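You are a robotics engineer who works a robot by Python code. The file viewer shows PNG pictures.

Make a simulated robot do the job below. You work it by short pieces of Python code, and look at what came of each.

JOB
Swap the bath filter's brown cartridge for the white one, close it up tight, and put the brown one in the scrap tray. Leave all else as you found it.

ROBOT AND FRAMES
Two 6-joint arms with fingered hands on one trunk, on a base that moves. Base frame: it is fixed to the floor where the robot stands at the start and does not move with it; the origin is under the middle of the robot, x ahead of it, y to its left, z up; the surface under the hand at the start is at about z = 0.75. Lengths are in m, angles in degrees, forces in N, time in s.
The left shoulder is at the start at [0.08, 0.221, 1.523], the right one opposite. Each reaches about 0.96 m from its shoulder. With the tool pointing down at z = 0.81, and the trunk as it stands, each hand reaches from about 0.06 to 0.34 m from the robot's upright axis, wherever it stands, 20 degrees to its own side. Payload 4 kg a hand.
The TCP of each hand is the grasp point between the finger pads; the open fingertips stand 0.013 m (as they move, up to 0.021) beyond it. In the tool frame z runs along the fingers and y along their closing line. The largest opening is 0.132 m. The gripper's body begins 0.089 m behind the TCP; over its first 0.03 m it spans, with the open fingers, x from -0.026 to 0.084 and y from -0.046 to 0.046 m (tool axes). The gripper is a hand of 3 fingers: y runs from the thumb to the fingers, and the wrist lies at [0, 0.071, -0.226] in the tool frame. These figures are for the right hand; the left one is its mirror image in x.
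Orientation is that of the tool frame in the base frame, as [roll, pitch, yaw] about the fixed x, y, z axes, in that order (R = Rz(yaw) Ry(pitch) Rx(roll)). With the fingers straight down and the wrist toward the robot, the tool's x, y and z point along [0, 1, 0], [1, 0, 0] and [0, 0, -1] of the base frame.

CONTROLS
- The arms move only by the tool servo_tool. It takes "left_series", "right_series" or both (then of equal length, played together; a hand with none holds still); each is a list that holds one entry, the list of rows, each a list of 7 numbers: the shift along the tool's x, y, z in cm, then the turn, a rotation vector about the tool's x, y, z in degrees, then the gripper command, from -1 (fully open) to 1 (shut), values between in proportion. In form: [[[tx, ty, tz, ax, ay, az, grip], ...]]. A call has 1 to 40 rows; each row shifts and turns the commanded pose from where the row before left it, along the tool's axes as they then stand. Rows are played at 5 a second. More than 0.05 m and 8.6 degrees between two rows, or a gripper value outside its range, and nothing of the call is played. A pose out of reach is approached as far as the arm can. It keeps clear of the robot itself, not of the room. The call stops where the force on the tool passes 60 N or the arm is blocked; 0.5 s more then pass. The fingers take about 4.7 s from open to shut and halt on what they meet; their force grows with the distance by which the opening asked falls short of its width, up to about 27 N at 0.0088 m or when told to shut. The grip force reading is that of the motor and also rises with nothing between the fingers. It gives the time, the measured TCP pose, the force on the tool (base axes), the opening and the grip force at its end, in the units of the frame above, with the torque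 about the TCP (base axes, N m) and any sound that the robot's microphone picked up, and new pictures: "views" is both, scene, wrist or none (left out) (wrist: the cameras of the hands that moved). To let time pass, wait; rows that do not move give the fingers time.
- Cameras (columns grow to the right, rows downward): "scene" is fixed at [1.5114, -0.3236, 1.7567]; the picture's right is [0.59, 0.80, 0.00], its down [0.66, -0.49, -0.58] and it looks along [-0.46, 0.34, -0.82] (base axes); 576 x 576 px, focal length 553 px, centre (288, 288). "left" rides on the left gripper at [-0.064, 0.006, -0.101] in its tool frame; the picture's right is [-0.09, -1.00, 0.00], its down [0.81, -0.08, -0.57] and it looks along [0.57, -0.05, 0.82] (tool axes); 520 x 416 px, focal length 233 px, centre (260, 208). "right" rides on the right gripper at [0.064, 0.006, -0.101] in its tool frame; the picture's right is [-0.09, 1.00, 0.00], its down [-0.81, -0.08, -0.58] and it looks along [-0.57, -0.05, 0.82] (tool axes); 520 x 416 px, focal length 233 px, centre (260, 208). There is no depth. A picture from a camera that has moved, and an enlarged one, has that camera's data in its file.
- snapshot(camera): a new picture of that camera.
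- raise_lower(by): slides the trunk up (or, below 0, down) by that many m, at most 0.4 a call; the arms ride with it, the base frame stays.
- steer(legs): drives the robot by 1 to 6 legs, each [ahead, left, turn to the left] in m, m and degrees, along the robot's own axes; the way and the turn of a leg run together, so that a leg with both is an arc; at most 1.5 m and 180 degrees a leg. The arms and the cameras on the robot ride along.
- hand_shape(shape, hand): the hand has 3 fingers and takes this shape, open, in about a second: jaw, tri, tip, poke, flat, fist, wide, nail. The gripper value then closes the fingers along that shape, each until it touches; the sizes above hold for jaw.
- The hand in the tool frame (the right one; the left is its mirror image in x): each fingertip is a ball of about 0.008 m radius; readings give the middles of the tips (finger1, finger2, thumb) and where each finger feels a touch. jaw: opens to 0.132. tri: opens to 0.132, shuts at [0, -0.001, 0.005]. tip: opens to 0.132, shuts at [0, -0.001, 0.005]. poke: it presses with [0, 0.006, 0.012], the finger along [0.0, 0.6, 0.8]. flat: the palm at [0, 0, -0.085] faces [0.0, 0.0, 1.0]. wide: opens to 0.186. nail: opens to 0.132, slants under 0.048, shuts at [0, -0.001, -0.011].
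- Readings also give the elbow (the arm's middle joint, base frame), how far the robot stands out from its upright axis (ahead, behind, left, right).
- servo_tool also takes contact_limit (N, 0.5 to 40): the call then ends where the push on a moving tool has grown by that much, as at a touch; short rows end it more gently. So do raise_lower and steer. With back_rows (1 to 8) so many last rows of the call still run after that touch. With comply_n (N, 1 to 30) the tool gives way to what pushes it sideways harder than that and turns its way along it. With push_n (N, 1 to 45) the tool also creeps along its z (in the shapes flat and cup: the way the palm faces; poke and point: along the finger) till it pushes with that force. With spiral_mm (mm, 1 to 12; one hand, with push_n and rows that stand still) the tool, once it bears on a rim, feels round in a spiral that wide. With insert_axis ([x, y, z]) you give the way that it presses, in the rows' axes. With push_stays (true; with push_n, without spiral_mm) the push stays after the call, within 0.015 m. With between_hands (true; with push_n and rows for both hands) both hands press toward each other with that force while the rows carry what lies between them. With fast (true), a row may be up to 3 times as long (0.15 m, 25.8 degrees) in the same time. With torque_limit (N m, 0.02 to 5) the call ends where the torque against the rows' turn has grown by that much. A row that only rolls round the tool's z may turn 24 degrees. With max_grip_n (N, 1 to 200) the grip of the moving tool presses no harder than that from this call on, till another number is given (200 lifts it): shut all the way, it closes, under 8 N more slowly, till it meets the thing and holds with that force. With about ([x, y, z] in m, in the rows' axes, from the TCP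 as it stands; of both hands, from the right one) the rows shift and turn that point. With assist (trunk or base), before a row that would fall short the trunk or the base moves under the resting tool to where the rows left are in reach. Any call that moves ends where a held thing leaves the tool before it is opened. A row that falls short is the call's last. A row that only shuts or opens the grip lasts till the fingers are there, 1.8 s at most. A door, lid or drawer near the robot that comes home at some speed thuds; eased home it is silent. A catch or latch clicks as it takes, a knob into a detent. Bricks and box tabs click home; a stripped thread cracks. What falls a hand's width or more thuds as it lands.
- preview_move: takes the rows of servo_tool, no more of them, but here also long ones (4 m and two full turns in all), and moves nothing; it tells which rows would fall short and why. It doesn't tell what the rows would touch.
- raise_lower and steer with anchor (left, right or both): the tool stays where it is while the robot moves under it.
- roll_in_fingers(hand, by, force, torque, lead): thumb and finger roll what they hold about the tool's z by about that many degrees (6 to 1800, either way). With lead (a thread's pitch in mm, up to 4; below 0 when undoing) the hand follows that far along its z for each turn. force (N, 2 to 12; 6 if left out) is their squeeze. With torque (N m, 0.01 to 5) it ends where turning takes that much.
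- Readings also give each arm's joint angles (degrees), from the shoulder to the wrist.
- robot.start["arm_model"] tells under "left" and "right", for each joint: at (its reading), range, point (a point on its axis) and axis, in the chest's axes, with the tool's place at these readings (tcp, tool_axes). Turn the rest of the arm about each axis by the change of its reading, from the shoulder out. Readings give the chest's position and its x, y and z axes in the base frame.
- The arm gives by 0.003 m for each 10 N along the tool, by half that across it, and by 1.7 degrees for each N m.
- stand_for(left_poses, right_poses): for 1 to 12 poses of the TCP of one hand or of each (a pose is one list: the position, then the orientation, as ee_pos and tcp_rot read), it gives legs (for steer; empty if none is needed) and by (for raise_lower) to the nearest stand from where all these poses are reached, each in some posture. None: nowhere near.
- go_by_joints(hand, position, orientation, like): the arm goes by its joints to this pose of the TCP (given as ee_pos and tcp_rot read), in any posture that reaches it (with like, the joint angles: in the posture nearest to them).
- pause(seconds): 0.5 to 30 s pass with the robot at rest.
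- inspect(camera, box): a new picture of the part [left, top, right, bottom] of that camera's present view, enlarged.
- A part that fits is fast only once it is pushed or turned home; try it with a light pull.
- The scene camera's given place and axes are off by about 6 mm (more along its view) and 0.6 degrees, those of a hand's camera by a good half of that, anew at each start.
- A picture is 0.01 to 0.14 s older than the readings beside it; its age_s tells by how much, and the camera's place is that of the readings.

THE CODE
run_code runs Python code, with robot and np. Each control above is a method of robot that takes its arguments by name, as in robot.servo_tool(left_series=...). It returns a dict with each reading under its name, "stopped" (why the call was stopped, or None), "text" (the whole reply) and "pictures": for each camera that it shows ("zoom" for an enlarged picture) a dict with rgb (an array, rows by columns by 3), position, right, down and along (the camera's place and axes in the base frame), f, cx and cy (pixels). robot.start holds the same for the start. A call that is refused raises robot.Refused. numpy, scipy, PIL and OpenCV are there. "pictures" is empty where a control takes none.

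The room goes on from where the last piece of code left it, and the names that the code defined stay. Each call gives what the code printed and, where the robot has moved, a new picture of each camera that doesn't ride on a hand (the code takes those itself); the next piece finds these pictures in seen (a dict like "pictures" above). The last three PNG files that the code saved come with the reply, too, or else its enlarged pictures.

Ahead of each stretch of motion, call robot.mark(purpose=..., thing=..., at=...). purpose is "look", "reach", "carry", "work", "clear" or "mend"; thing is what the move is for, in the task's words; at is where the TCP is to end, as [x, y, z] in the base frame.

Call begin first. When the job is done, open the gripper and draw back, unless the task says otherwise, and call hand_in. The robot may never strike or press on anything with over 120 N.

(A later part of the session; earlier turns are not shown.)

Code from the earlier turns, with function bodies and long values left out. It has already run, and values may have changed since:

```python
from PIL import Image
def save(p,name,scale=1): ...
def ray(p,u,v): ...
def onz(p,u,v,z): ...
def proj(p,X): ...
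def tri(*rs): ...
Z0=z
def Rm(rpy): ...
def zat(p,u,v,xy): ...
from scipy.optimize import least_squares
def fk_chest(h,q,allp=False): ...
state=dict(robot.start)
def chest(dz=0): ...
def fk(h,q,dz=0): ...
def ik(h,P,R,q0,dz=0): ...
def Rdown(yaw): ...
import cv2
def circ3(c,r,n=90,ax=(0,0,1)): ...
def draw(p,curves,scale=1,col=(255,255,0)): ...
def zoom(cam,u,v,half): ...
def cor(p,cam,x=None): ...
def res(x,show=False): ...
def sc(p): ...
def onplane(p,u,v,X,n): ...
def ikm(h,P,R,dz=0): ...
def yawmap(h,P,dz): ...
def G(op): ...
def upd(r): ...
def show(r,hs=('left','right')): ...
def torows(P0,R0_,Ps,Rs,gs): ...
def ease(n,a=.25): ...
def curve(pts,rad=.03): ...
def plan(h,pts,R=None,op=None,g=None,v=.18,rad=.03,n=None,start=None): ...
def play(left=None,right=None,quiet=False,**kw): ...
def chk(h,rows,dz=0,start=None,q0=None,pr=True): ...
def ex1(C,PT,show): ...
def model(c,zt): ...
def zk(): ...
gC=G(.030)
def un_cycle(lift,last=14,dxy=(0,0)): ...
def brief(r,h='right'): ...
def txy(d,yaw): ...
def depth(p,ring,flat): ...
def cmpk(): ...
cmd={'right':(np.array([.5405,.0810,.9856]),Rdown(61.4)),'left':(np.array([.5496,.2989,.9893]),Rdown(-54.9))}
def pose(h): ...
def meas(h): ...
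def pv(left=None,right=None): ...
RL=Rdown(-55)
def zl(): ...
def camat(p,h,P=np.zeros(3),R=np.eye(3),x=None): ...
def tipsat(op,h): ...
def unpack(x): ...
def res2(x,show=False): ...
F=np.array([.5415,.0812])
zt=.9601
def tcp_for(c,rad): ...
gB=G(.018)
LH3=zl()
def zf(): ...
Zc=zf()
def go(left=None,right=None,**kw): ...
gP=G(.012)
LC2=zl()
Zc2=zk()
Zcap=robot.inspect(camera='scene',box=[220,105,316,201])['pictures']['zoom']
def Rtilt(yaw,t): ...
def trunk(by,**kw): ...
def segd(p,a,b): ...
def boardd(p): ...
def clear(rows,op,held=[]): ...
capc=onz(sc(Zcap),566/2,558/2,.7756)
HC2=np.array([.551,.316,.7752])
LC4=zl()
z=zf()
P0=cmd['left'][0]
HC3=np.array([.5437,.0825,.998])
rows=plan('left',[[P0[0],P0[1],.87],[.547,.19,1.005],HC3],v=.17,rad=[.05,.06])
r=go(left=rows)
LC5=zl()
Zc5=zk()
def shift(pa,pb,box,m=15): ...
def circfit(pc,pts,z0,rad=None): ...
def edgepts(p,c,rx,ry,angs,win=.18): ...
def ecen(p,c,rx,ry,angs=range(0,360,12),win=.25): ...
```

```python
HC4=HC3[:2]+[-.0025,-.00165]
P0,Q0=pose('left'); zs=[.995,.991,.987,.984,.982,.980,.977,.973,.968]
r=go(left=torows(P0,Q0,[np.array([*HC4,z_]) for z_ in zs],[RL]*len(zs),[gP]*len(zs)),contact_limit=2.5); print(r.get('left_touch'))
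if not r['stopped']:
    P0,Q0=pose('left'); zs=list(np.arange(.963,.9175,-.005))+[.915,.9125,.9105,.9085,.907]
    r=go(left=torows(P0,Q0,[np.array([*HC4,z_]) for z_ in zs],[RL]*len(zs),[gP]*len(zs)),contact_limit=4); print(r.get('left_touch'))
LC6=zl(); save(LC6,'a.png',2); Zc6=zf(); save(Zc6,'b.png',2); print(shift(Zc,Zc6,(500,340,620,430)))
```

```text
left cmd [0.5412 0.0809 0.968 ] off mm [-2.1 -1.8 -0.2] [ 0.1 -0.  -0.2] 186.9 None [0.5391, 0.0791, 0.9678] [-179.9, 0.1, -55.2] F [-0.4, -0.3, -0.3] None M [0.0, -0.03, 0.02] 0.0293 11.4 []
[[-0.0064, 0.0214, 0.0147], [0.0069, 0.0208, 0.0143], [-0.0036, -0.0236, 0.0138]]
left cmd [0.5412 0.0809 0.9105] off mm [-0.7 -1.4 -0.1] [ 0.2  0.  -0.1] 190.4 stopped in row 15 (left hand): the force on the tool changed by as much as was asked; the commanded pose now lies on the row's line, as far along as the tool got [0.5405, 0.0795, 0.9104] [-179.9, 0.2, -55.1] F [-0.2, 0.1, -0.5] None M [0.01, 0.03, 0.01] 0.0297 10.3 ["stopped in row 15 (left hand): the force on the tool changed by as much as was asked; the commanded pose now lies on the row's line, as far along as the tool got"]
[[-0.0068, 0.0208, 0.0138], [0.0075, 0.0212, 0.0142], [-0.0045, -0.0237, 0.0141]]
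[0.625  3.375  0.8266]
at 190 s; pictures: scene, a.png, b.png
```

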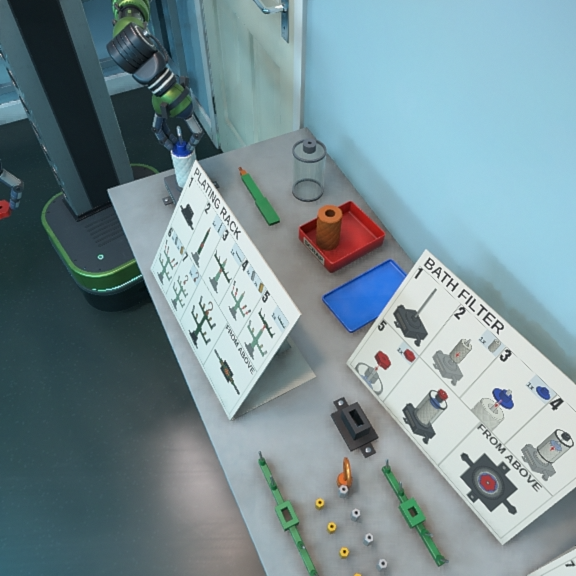

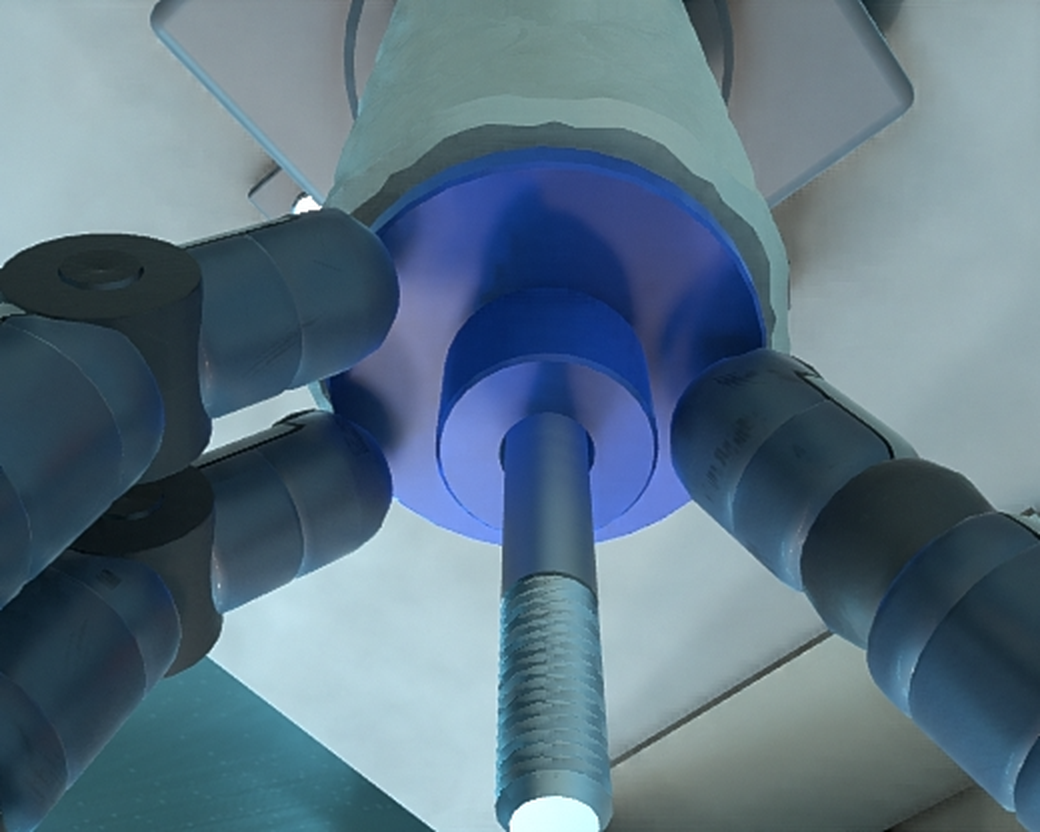

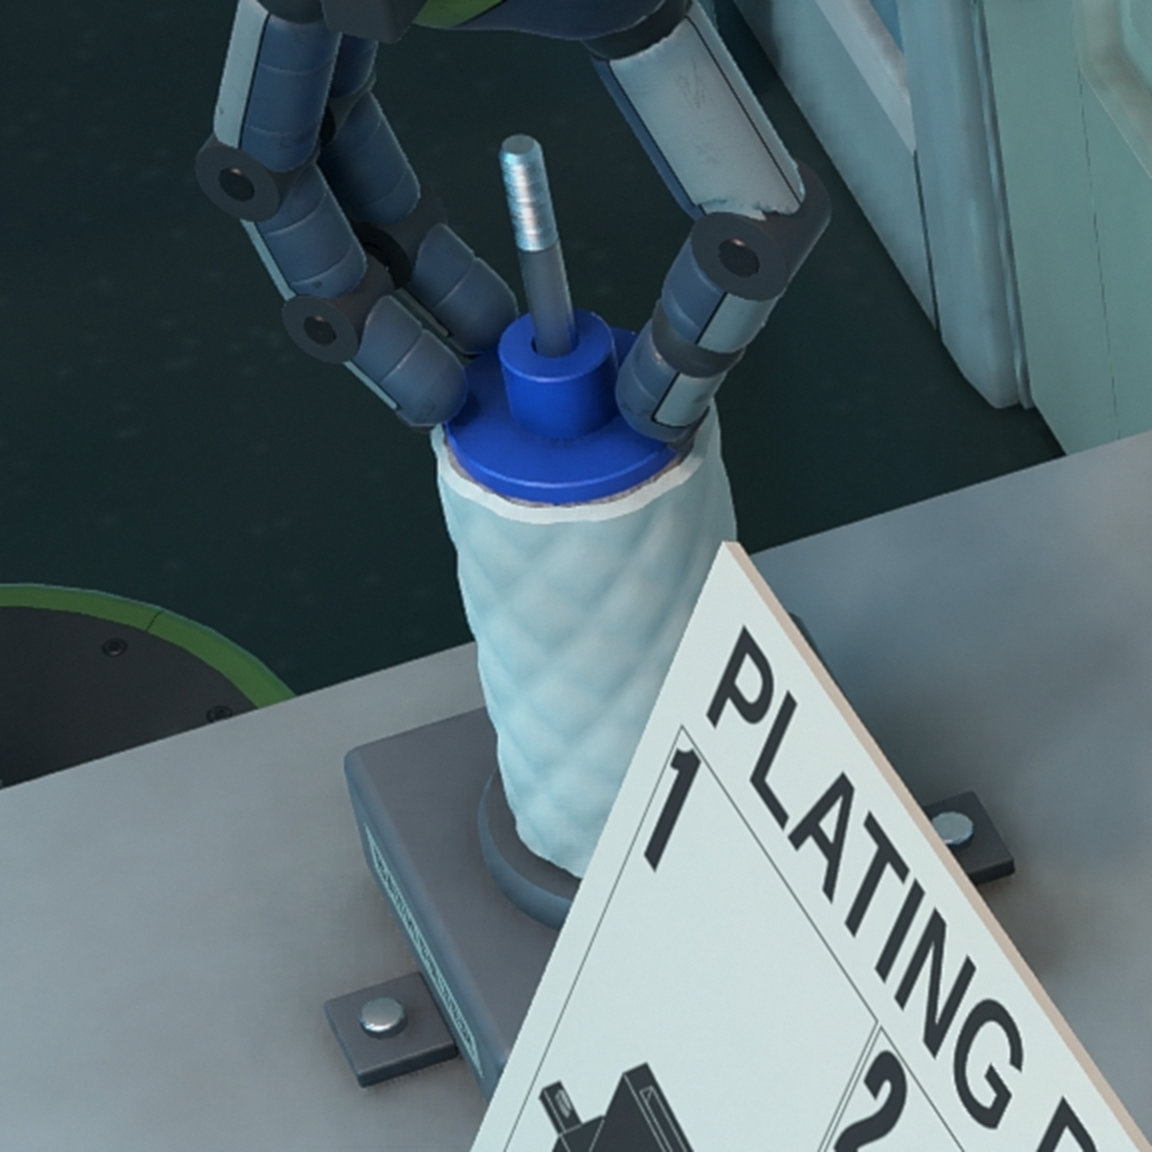

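```python
cmd['left']=(np.array([.5403,.0798,.9105]),RL)
robot.mark(purpose='clear',thing="bath filter's blue cap",at=[.5403,.0798,.9605])
r=go(left=[[0]*6+[G(.046)]])
r=trunk(.05)
HB2=np.array([.7104,.3303,.9005])
rows=plan('left',[[.5403,.0798,.992],[HB2[0],HB2[1],.975],HB2],op=.046,v=.16,rad=[.02,.04]); print(clear(rows,.046)); assert pv(rows)
robot.mark(purpose='reach',thing="bath filter's clear bowl",at=HB2.tolist())
r=go(left=rows)
LH4=zl(); save(LH4,'a.png',2); Zc7=zf(); save(Zc7,'b.png',2); print(shift(Zc,Zc7,(500,340,620,430)),shift(LH3,LH4,(440,400,600,540)))
```

```text
left cmd [0.5403 0.0798 0.9105] off mm [-0.4 -0.2 -0.8] [ 0.1 -0.  -0.2] 191.5 None [0.5399, 0.0796, 0.9097] [-179.9, 0.1, -55.2] F [-0.2, -0.5, -0.4] [-0.08, 0.15, -0.23] M [-0.01, -0.02, 0.0] 0.0453 0.0 []
left cmd [0.5403 0.0798 0.9605] off [ 1.4 -1.2 -0.4] 192.8 None [0.5417, 0.0786, 0.9601] [-179.9, 0.1, -55.1] F [0.8, -0.1, 0.1] None M [-0.01, 0.02, 0.02] 0.0454 0.0 []
right cmd [ 0.51 -0.33  0.98] off [ 1.8  0.2 -1.4] 192.8 None [0.5118, -0.3298, 0.9786] [-180.0, -0.1, -19.8] F [-0.1, -0.2, -0.7] None M [0.02, 0.03, 0.01] 0.0341 12.9 []
[-0.775, 0.065]
{'board': (0.14, 1), 'rod': (0.012, 4), 'bowl': (-0.015, 17), 'brown': (0.137, 17)}
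left cmd [0.7104 0.3303 0.9005] off mm [1.3 0.6 1.8] [ 0.1 -0.1 -0.2] 196.6 None [0.7117, 0.3309, 0.9023] [-179.9, 0.0, -55.2] F [-0.9, -0.1, 0.5] None M [-0.02, -0.03, 0.01] 0.0454 0.1 []
[-2.375   2.375   0.9913] [-9.125  -6.875   0.9953]
at 197 s; pictures: scene, a.png, b.png
```

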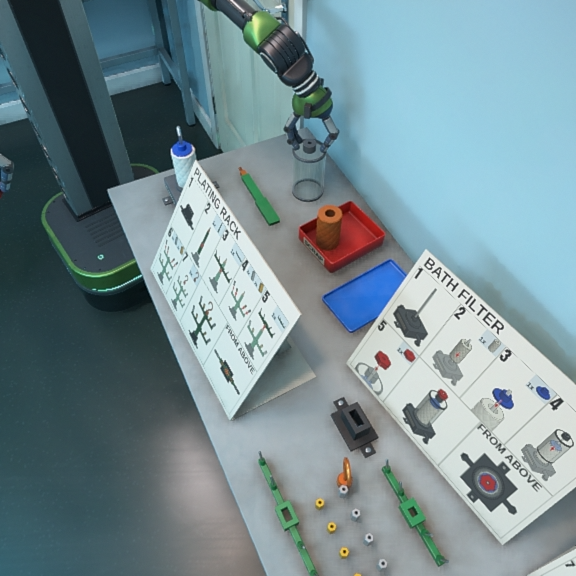

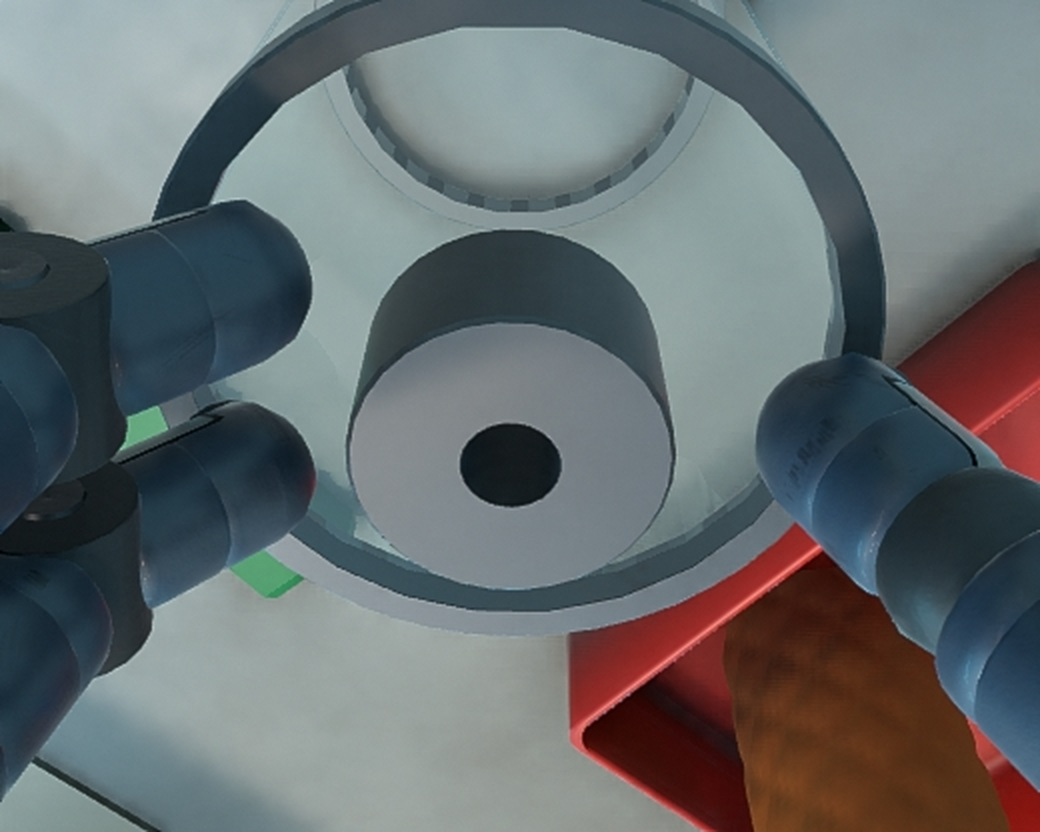

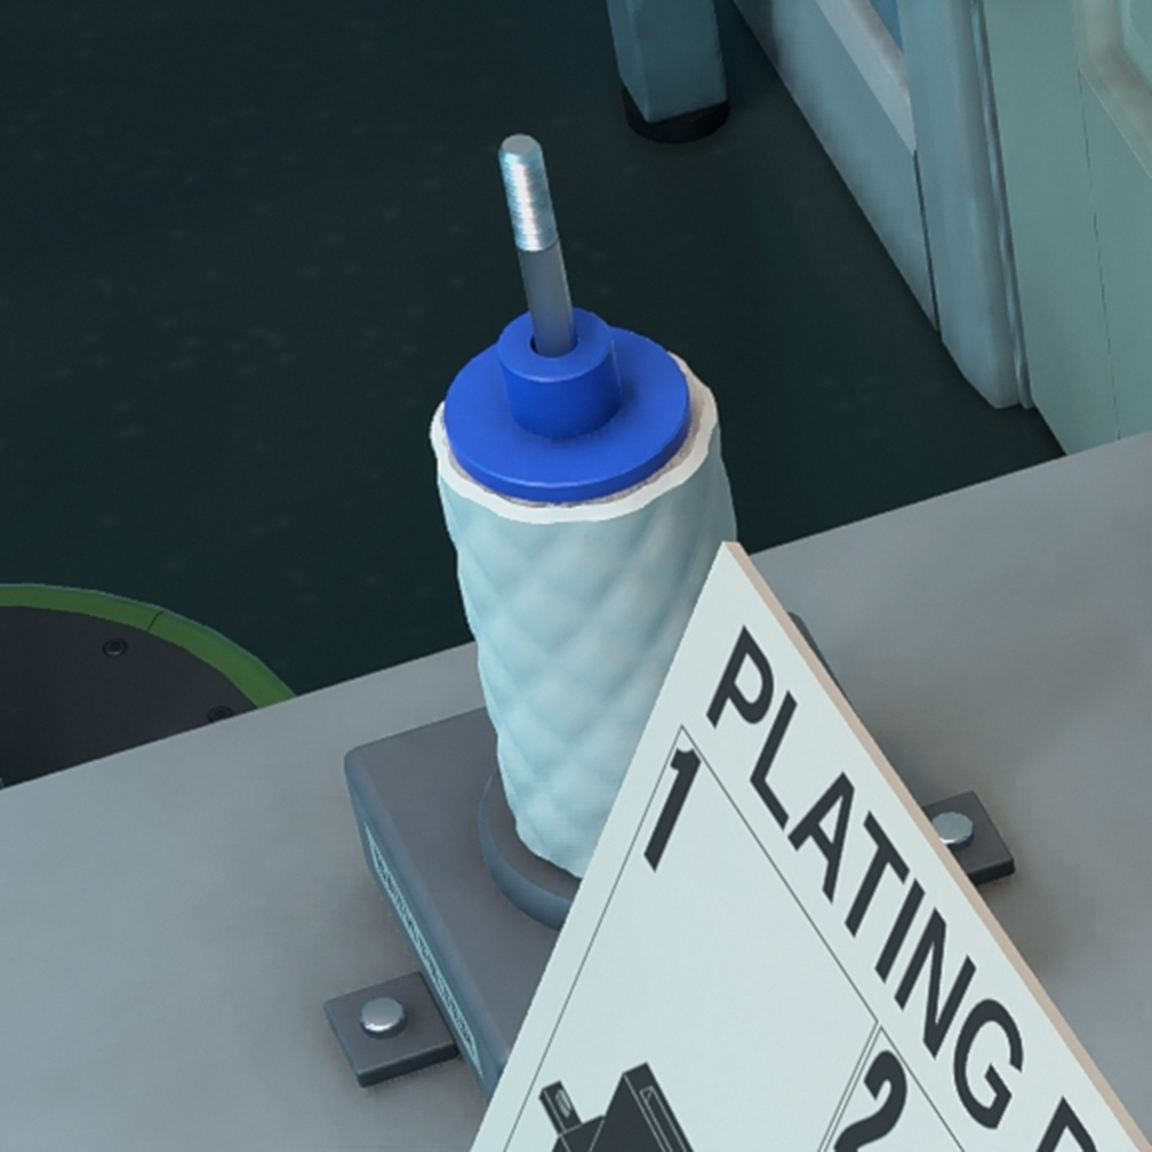

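```python
r=go(left=[[-.03,.04,.05,0,0,0,gB]]+[[0]*6+[gB]]*3,max_grip_n=22); print(r['left_touch'])
assert .022<r['left_opening']<.03 and r['left_gripper_force']>15
P0=cmd['left'][0]; HB3=np.array([.5424,.0820])
rows=plan('left',[[P0[0],P0[1],1.0],[.63,.21,1.145],[*HB3,1.145],[*HB3,1.11],[*HB3,.989]],v=.17,rad=[.05,.07,.022,.001]); assert pv(rows)
print(len(rows))
robot.mark(purpose='carry',thing="bath filter's clear bowl",at=[*HB3.tolist(),.937])
r=go(left=rows)
LH5=zl(); save(LH5,'a.png',2); ZB5=robot.inspect(camera='scene',box=[125,100,245,220])['pictures']['zoom']; save(ZB5,'b.png',2)
```

```text
left cmd [0.7099 0.3303 0.9   ] off mm [ 0.3 -0.7  0.2] [0. 0. 0.] 198.2 None [0.7102, 0.3296, 0.9002] [180.0, 0.0, -55.0] F [0.5, -1.9, -0.2] [-0.2, -0.57, 0.26] M [-0.07, 0.07, 0.03] 0.0246 21.3 []
[[-0.0091, 0.0147, 0.0057], [0.0089, 0.0169, 0.0068], [0.0003, -0.0142, 0.0032]]
24
left cmd [0.5424 0.082  0.989 ] off mm [ 0.2 -0.8  0.2] [ 0.1 -0.1  0. ] 203.4 None [0.5426, 0.0812, 0.9892] [-179.9, 0.0, -55.0] F [-0.3, -0.7, -1.9] None M [0.02, -0.01, 0.01] 0.0239 18.8 []
at 203 s; pictures: scene, a.png, b.png
```

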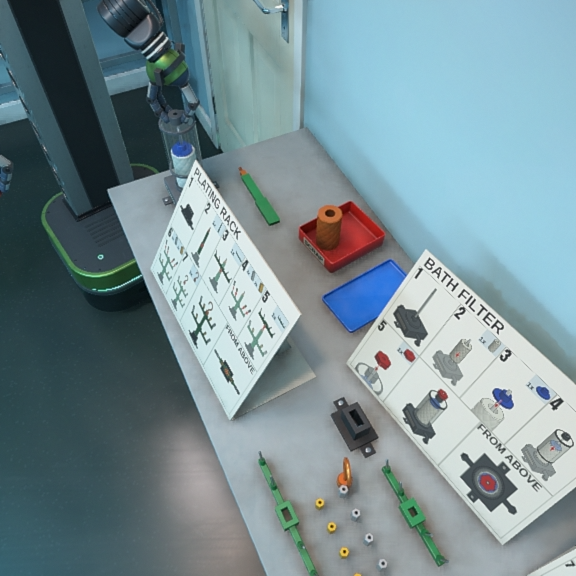

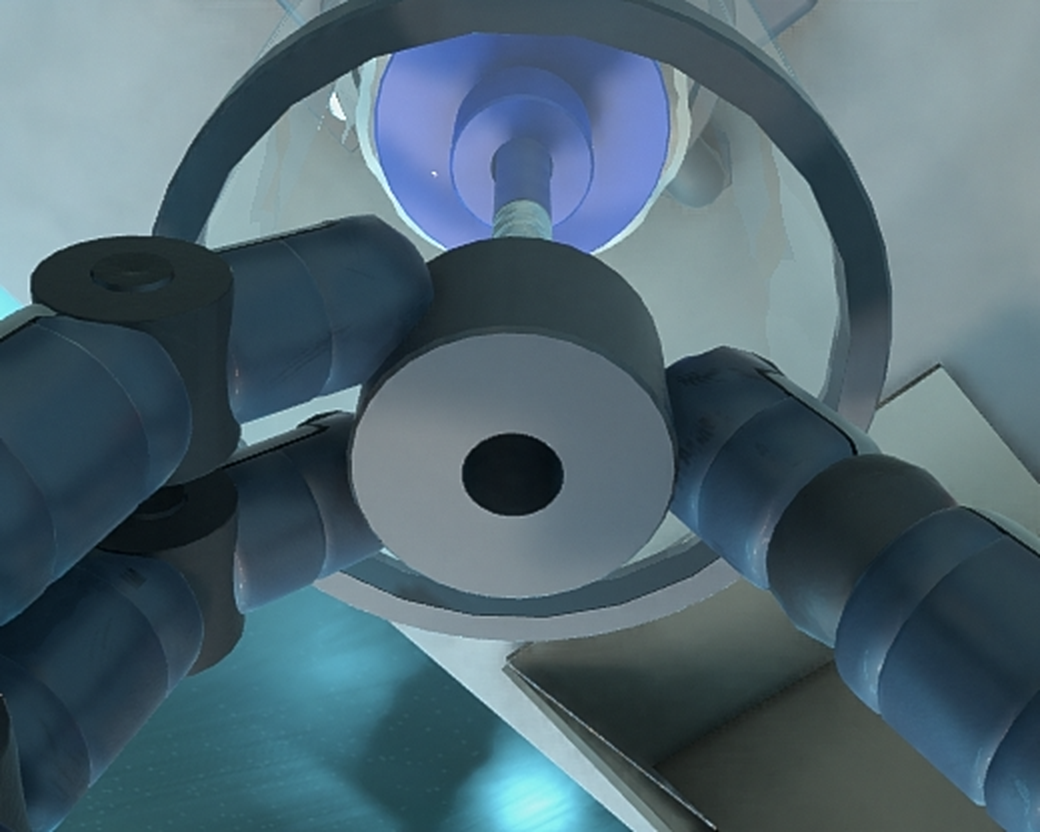

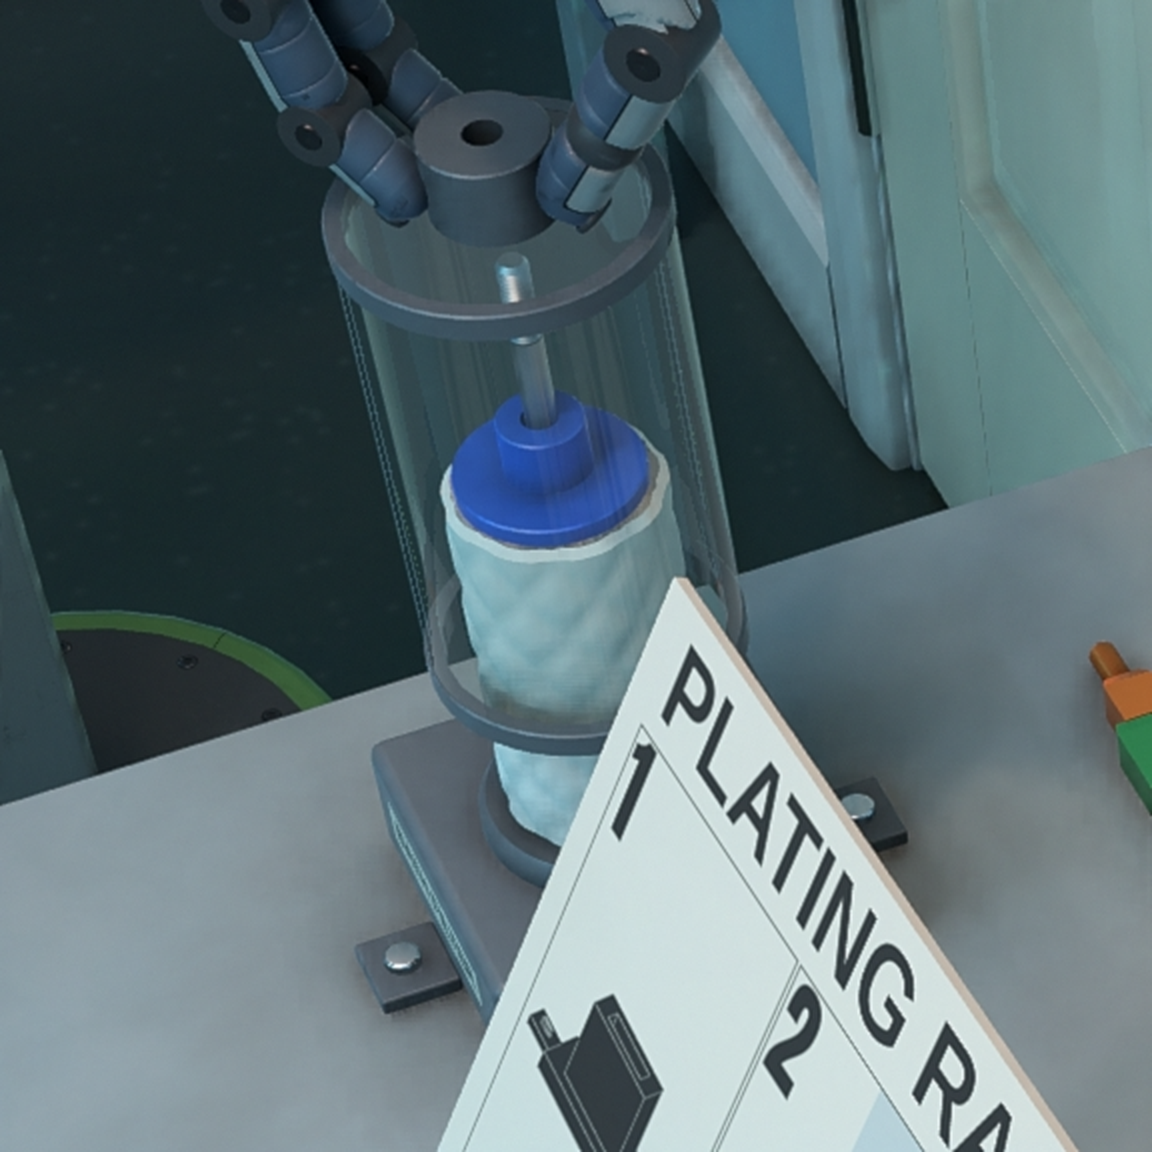

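```python
h_,hs,_=ecen(LH5,(513,474),50,41); s_,ss,_=ecen(ZB5,(482,131),21,13)
cs,_,_=ecen(Zc7,(554,344),56,36,angs=list(range(-40,221,10)),win=.12); capxy=onz(sc(Zc7),*(cs/2),.9135)[:2]; print('cap off',(capxy-F)*1000)
P=cmd['left'][0].copy(); e=edgepts(LH5,(522,165),72,69,list(range(130,411,14)),.1); cf=circfit(camat(LH5,'left',P,RL),e,.9135); print(cf)
P[:2]+=F+[.0003,-.0007]-cf[:2]
X,er=tri(ray(camat(LH5,'left',P,RL),*(h_/2)),ray(sc(ZB5),*(s_/2))); print(h_,s_,'hand',P,'hub-rod',(X[:2]-F)*1000,X[2],np.array(er)*1000)
cu=[circ3([*X[:2],X[2]+dz],r_) for dz,r_ in[(0,.0046),(0,.015),(-.021,.015),(-.021,.041),(-.155,.041)]]+[circ3([*F,.9385],.004),circ3([*F,zt],.003)]
Image.fromarray(draw(camat(LH5,'left',P,RL),cu,2)).save('a.png');Image.fromarray(draw(sc(ZB5),cu,2)).save('b.png')
```

```text
cap off [ 0.187  -0.5833]
[0.5414 0.0809 0.0107]
[512.6943 474.7885] [482.1178 132.8965] hand [0.5428 0.0816 0.989 ] hub-rod [-0.4576 -0.6477] 0.9957682456498214 [0.0358 0.0358]
at 203 s; pictures: a.png, b.png
```

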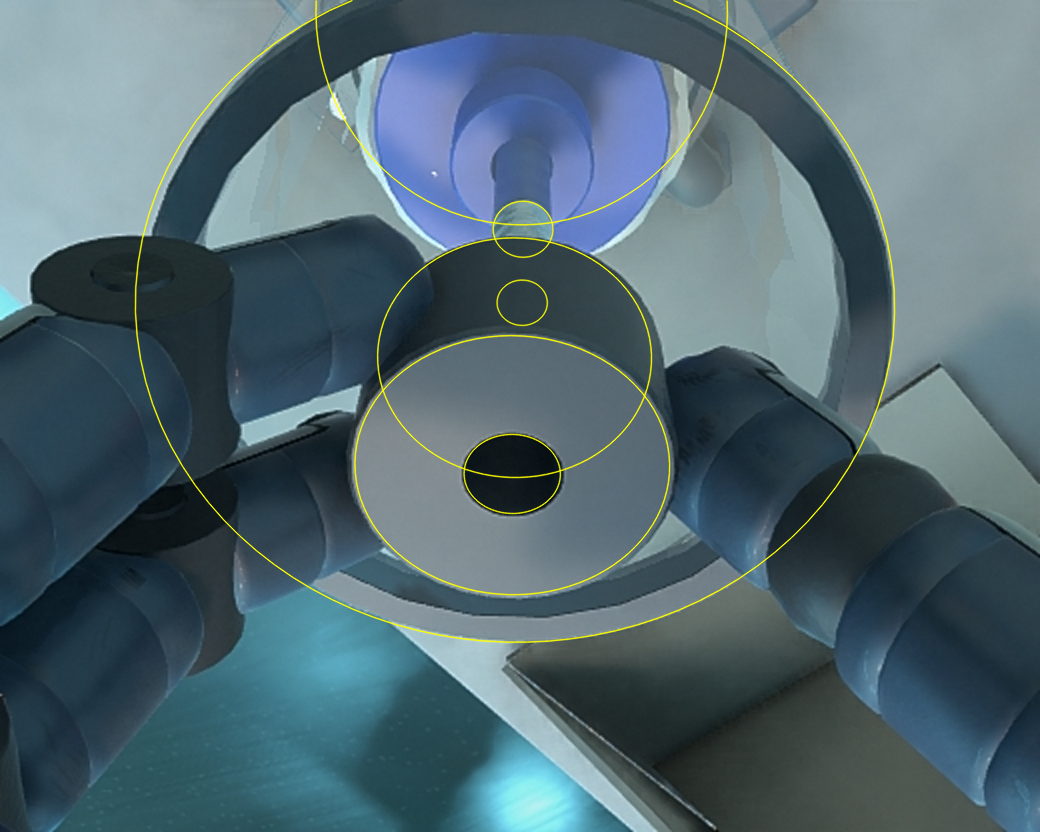

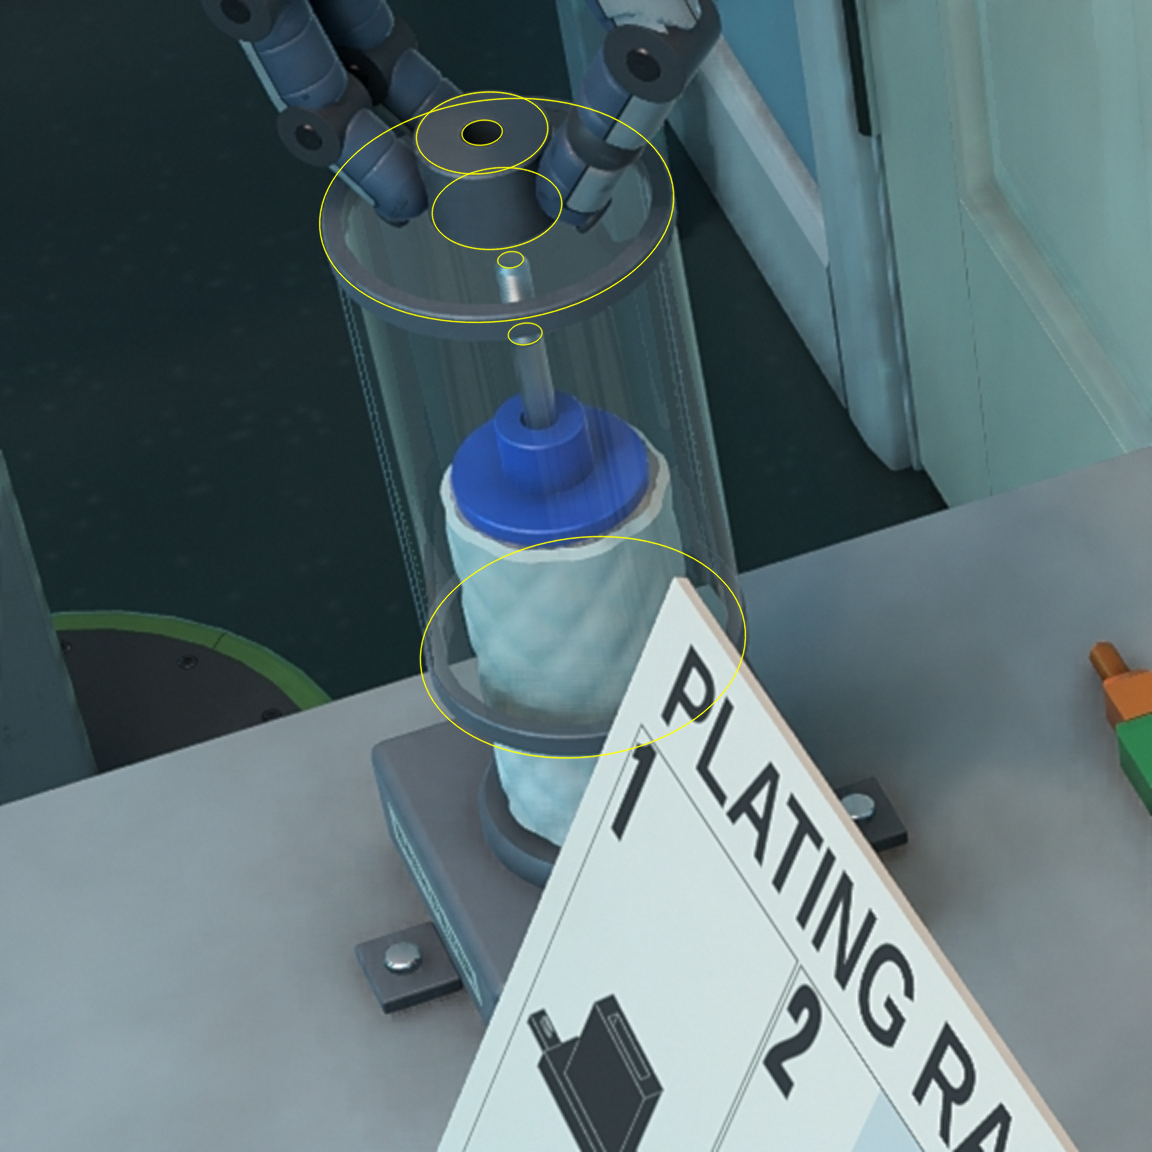

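```python
HB4=HB3+[.00035,.00055]
P0,Q0=pose('left'); zs=[.984,.979,.975,.972,.969,.965,.960,.955,.950,.946,.943,.940,.9375,.935,.933,.931]
r=go(left=torows(P0,Q0,[np.array([*HB4,z_]) for z_ in zs],[RL]*len(zs),[gB]*len(zs)),contact_limit=7)
LH6=zl(); save(LH6,'a.png',2); Zb6=zf(); save(Zb6,'b.png',2); print(shift(Z0,Zb6,(440,420,680,480)),shift(Z0,Zb6,(450,850,540,950)))
KN=zoom('right',250,195,80); save(KN,'c.png',2); print(state['right_touch'])
```

```text
left cmd [0.5427 0.0825 0.9342] off mm [-0.3  0.4 -0.1] [ 0.1 -0.1 -0.1] 207.4 stopped in row 16 (left hand): the force on the tool changed by as much as was asked; the commanded pose now lies on the row's line, as far along as the tool got [0.5424, 0.0829, 0.9341] [-179.9, 0.0, -55.1] F [-0.3, 0.2, -0.9] None M [0.03, -0.01, -0.04] 0.0244 19.5 ["stopped in row 16 (left hand): the force on the tool changed by as much as was asked; the commanded pose now lies on the row's line, as far along as the tool got"]
[0.875  2.125  0.5917] [3.375  0.875  0.8793]
[[0.0088, 0.0185, 0.0042], [-0.0091, 0.0198, 0.0051], [-0.0009, -0.0205, 0.0041]]
at 207 s; pictures: scene, a.png, b.png, c.png
```

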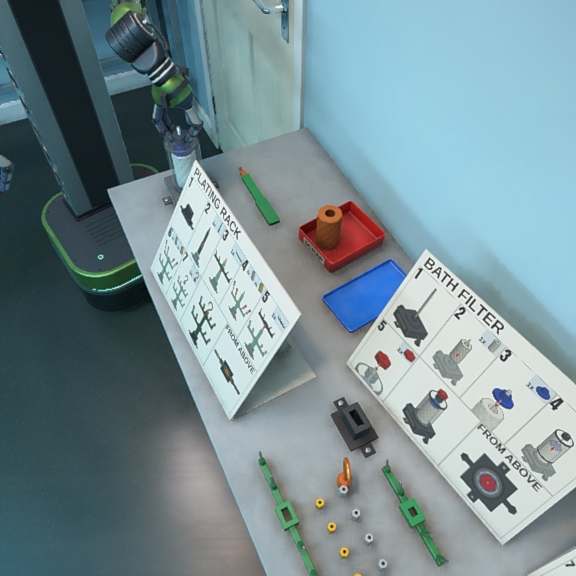

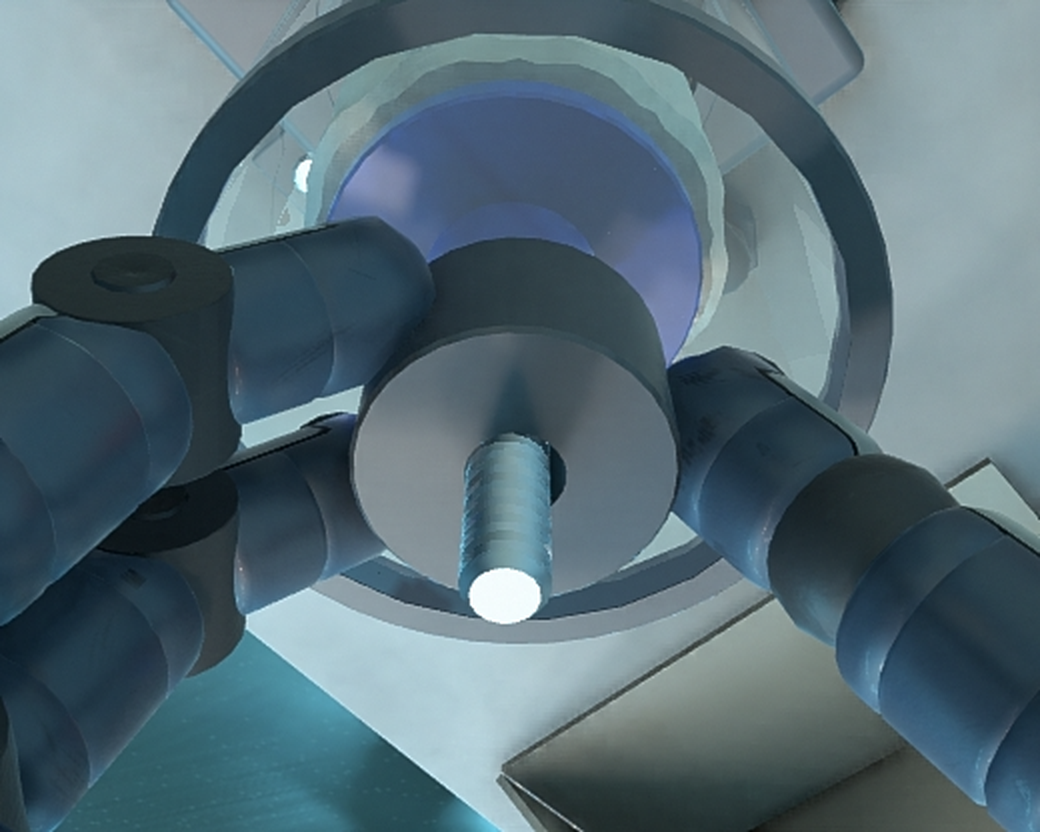

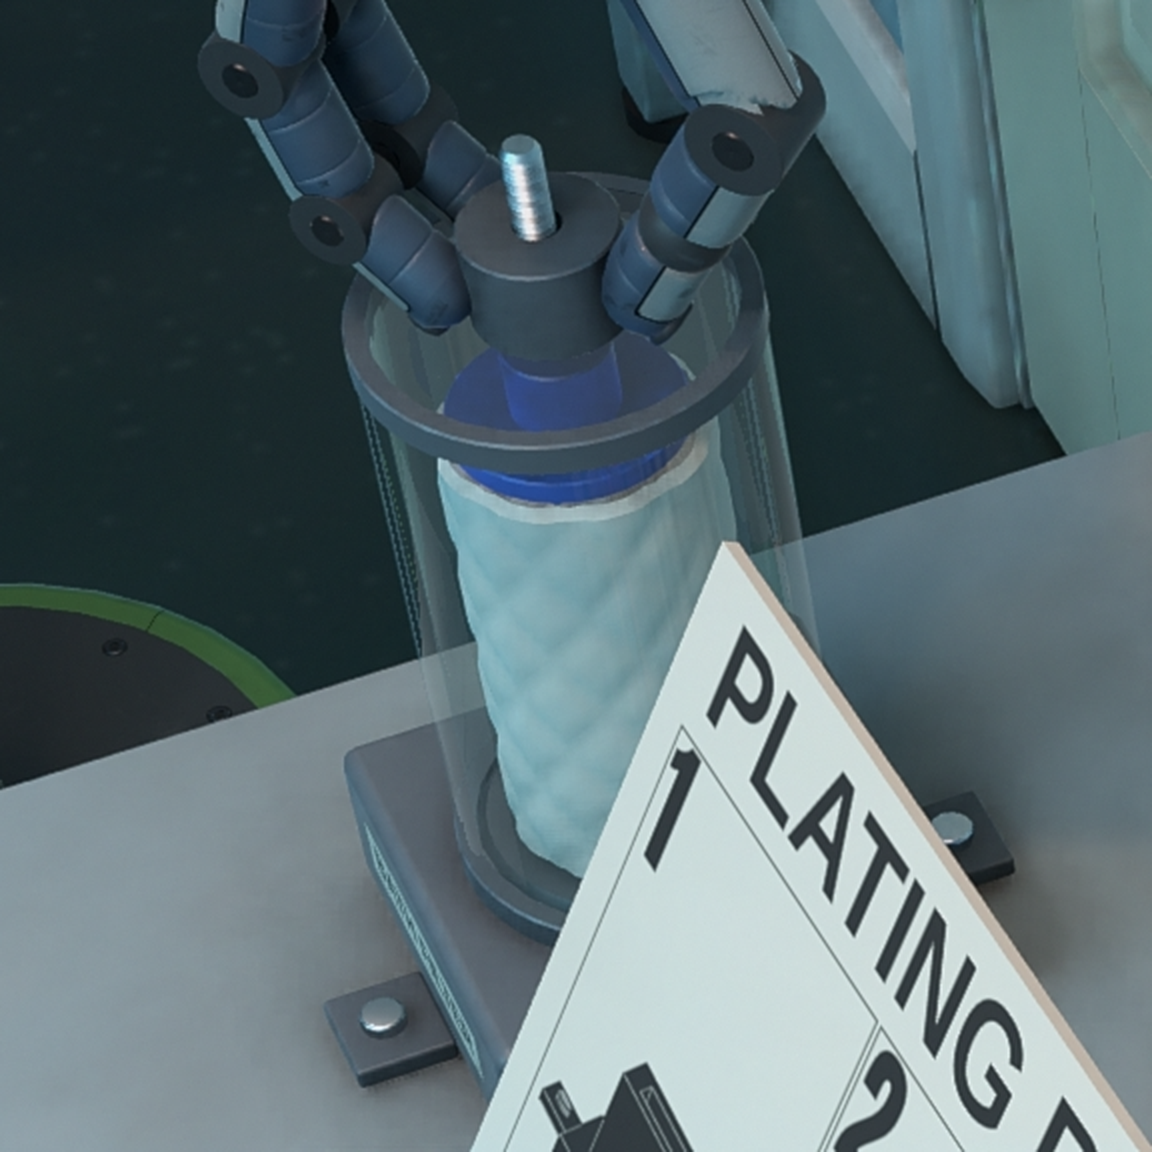

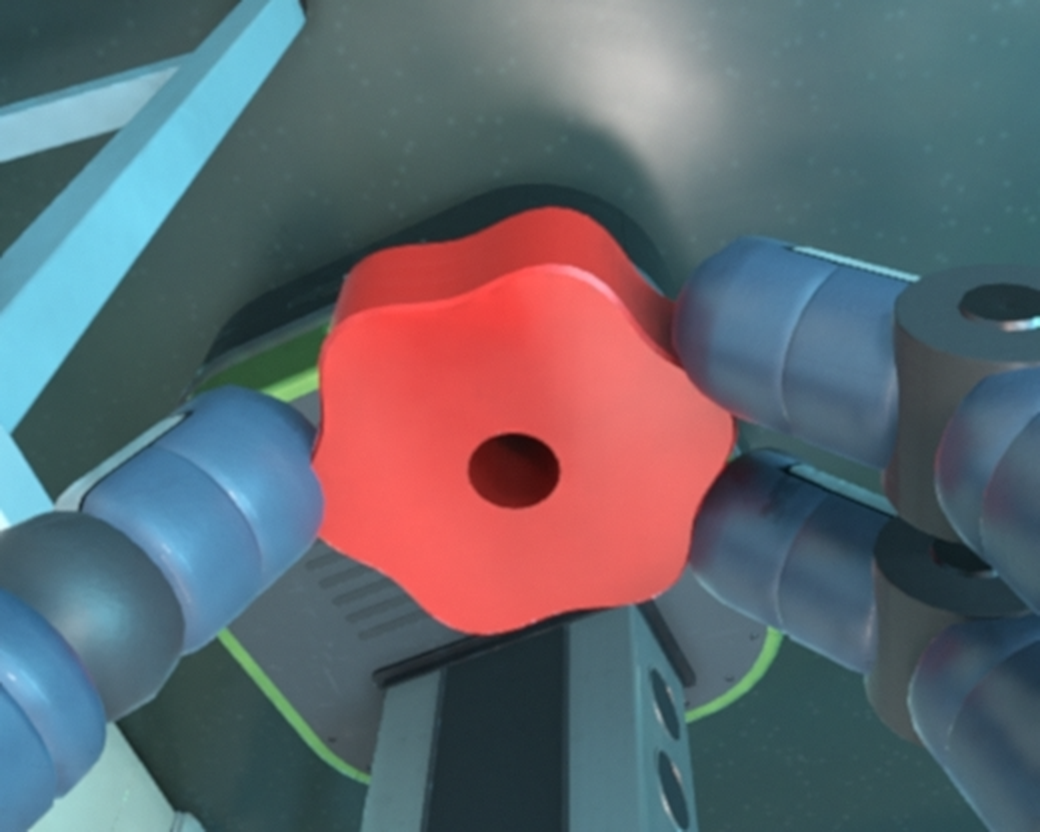

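```python
robot.mark(purpose='clear',thing="bath filter's clear bowl",at=[.47,.30,.995])
r=go(left=[[0]*6+[G(.048)]])
P0=cmd['left'][0]
lr=plan('left',[[P0[0],P0[1],.995],[.47,.30,.995]],op=.12,v=.17,rad=.025)
KH=np.array([.5402,.0809,.9856])
rr=[[0]*6+[gC]]*2+plan('right',[[.54,.03,.993],KH],Rdown(61.4),v=.18,rad=.04)
print(len(lr),len(rr)); assert pv(lr,rr)
robot.mark(purpose='carry',thing="bath filter's red knob",at=KH.tolist())
r=go(left=lr,right=rr)
KN2=zoom('right',250,195,80); save(KN2,'a.png',2); Zk3=zk(); save(Zk3,'b.png',2)
p=robot.snapshot(camera='left')['pictures']['left']; uv=proj(cor(p,'left'),[*F,.955]); print(uv)
def zlk(): return zoom('left',uv[0],uv[1],40)
LK=zlk(); save(LK,'c.png',2)
```

```text
left cmd [0.5427 0.0825 0.9342] off mm [-0.3 -0.6  0.3] [ 0.1 -0.1  0. ] 209.0 None [0.5424, 0.0819, 0.9345] [-179.9, 0.0, -55.0] F [0.5, 0.4, 1.3] [0.28, 0.3, 1.27] M [-0.02, -0.02, -0.06] 0.0526 0.1 []
12 18
left cmd [0.47  0.3   0.995] off mm [0.3 0.9 0.8] [-0.  -0.1 -0.1] 213.7 None [0.4703, 0.3009, 0.9958] [-179.9, -0.1, -55.1] F [-0.1, -0.2, 0.5] None M [-0.01, -0.05, 0.01] 0.1201 0.0 []
right cmd [0.5402 0.0809 0.9856] off mm [-0.8  1.7  0.3] [-0.  -0.2 -0. ] 213.7 None [0.5394, 0.0826, 0.9859] [179.8, -0.1, 61.4] F [0.1, 1.2, -1.4] None M [0.0, -0.03, 0.06] 0.034 13.3 []
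[186.0892 330.7561]
at 214 s; pictures: scene, a.png, b.png, c.png
```

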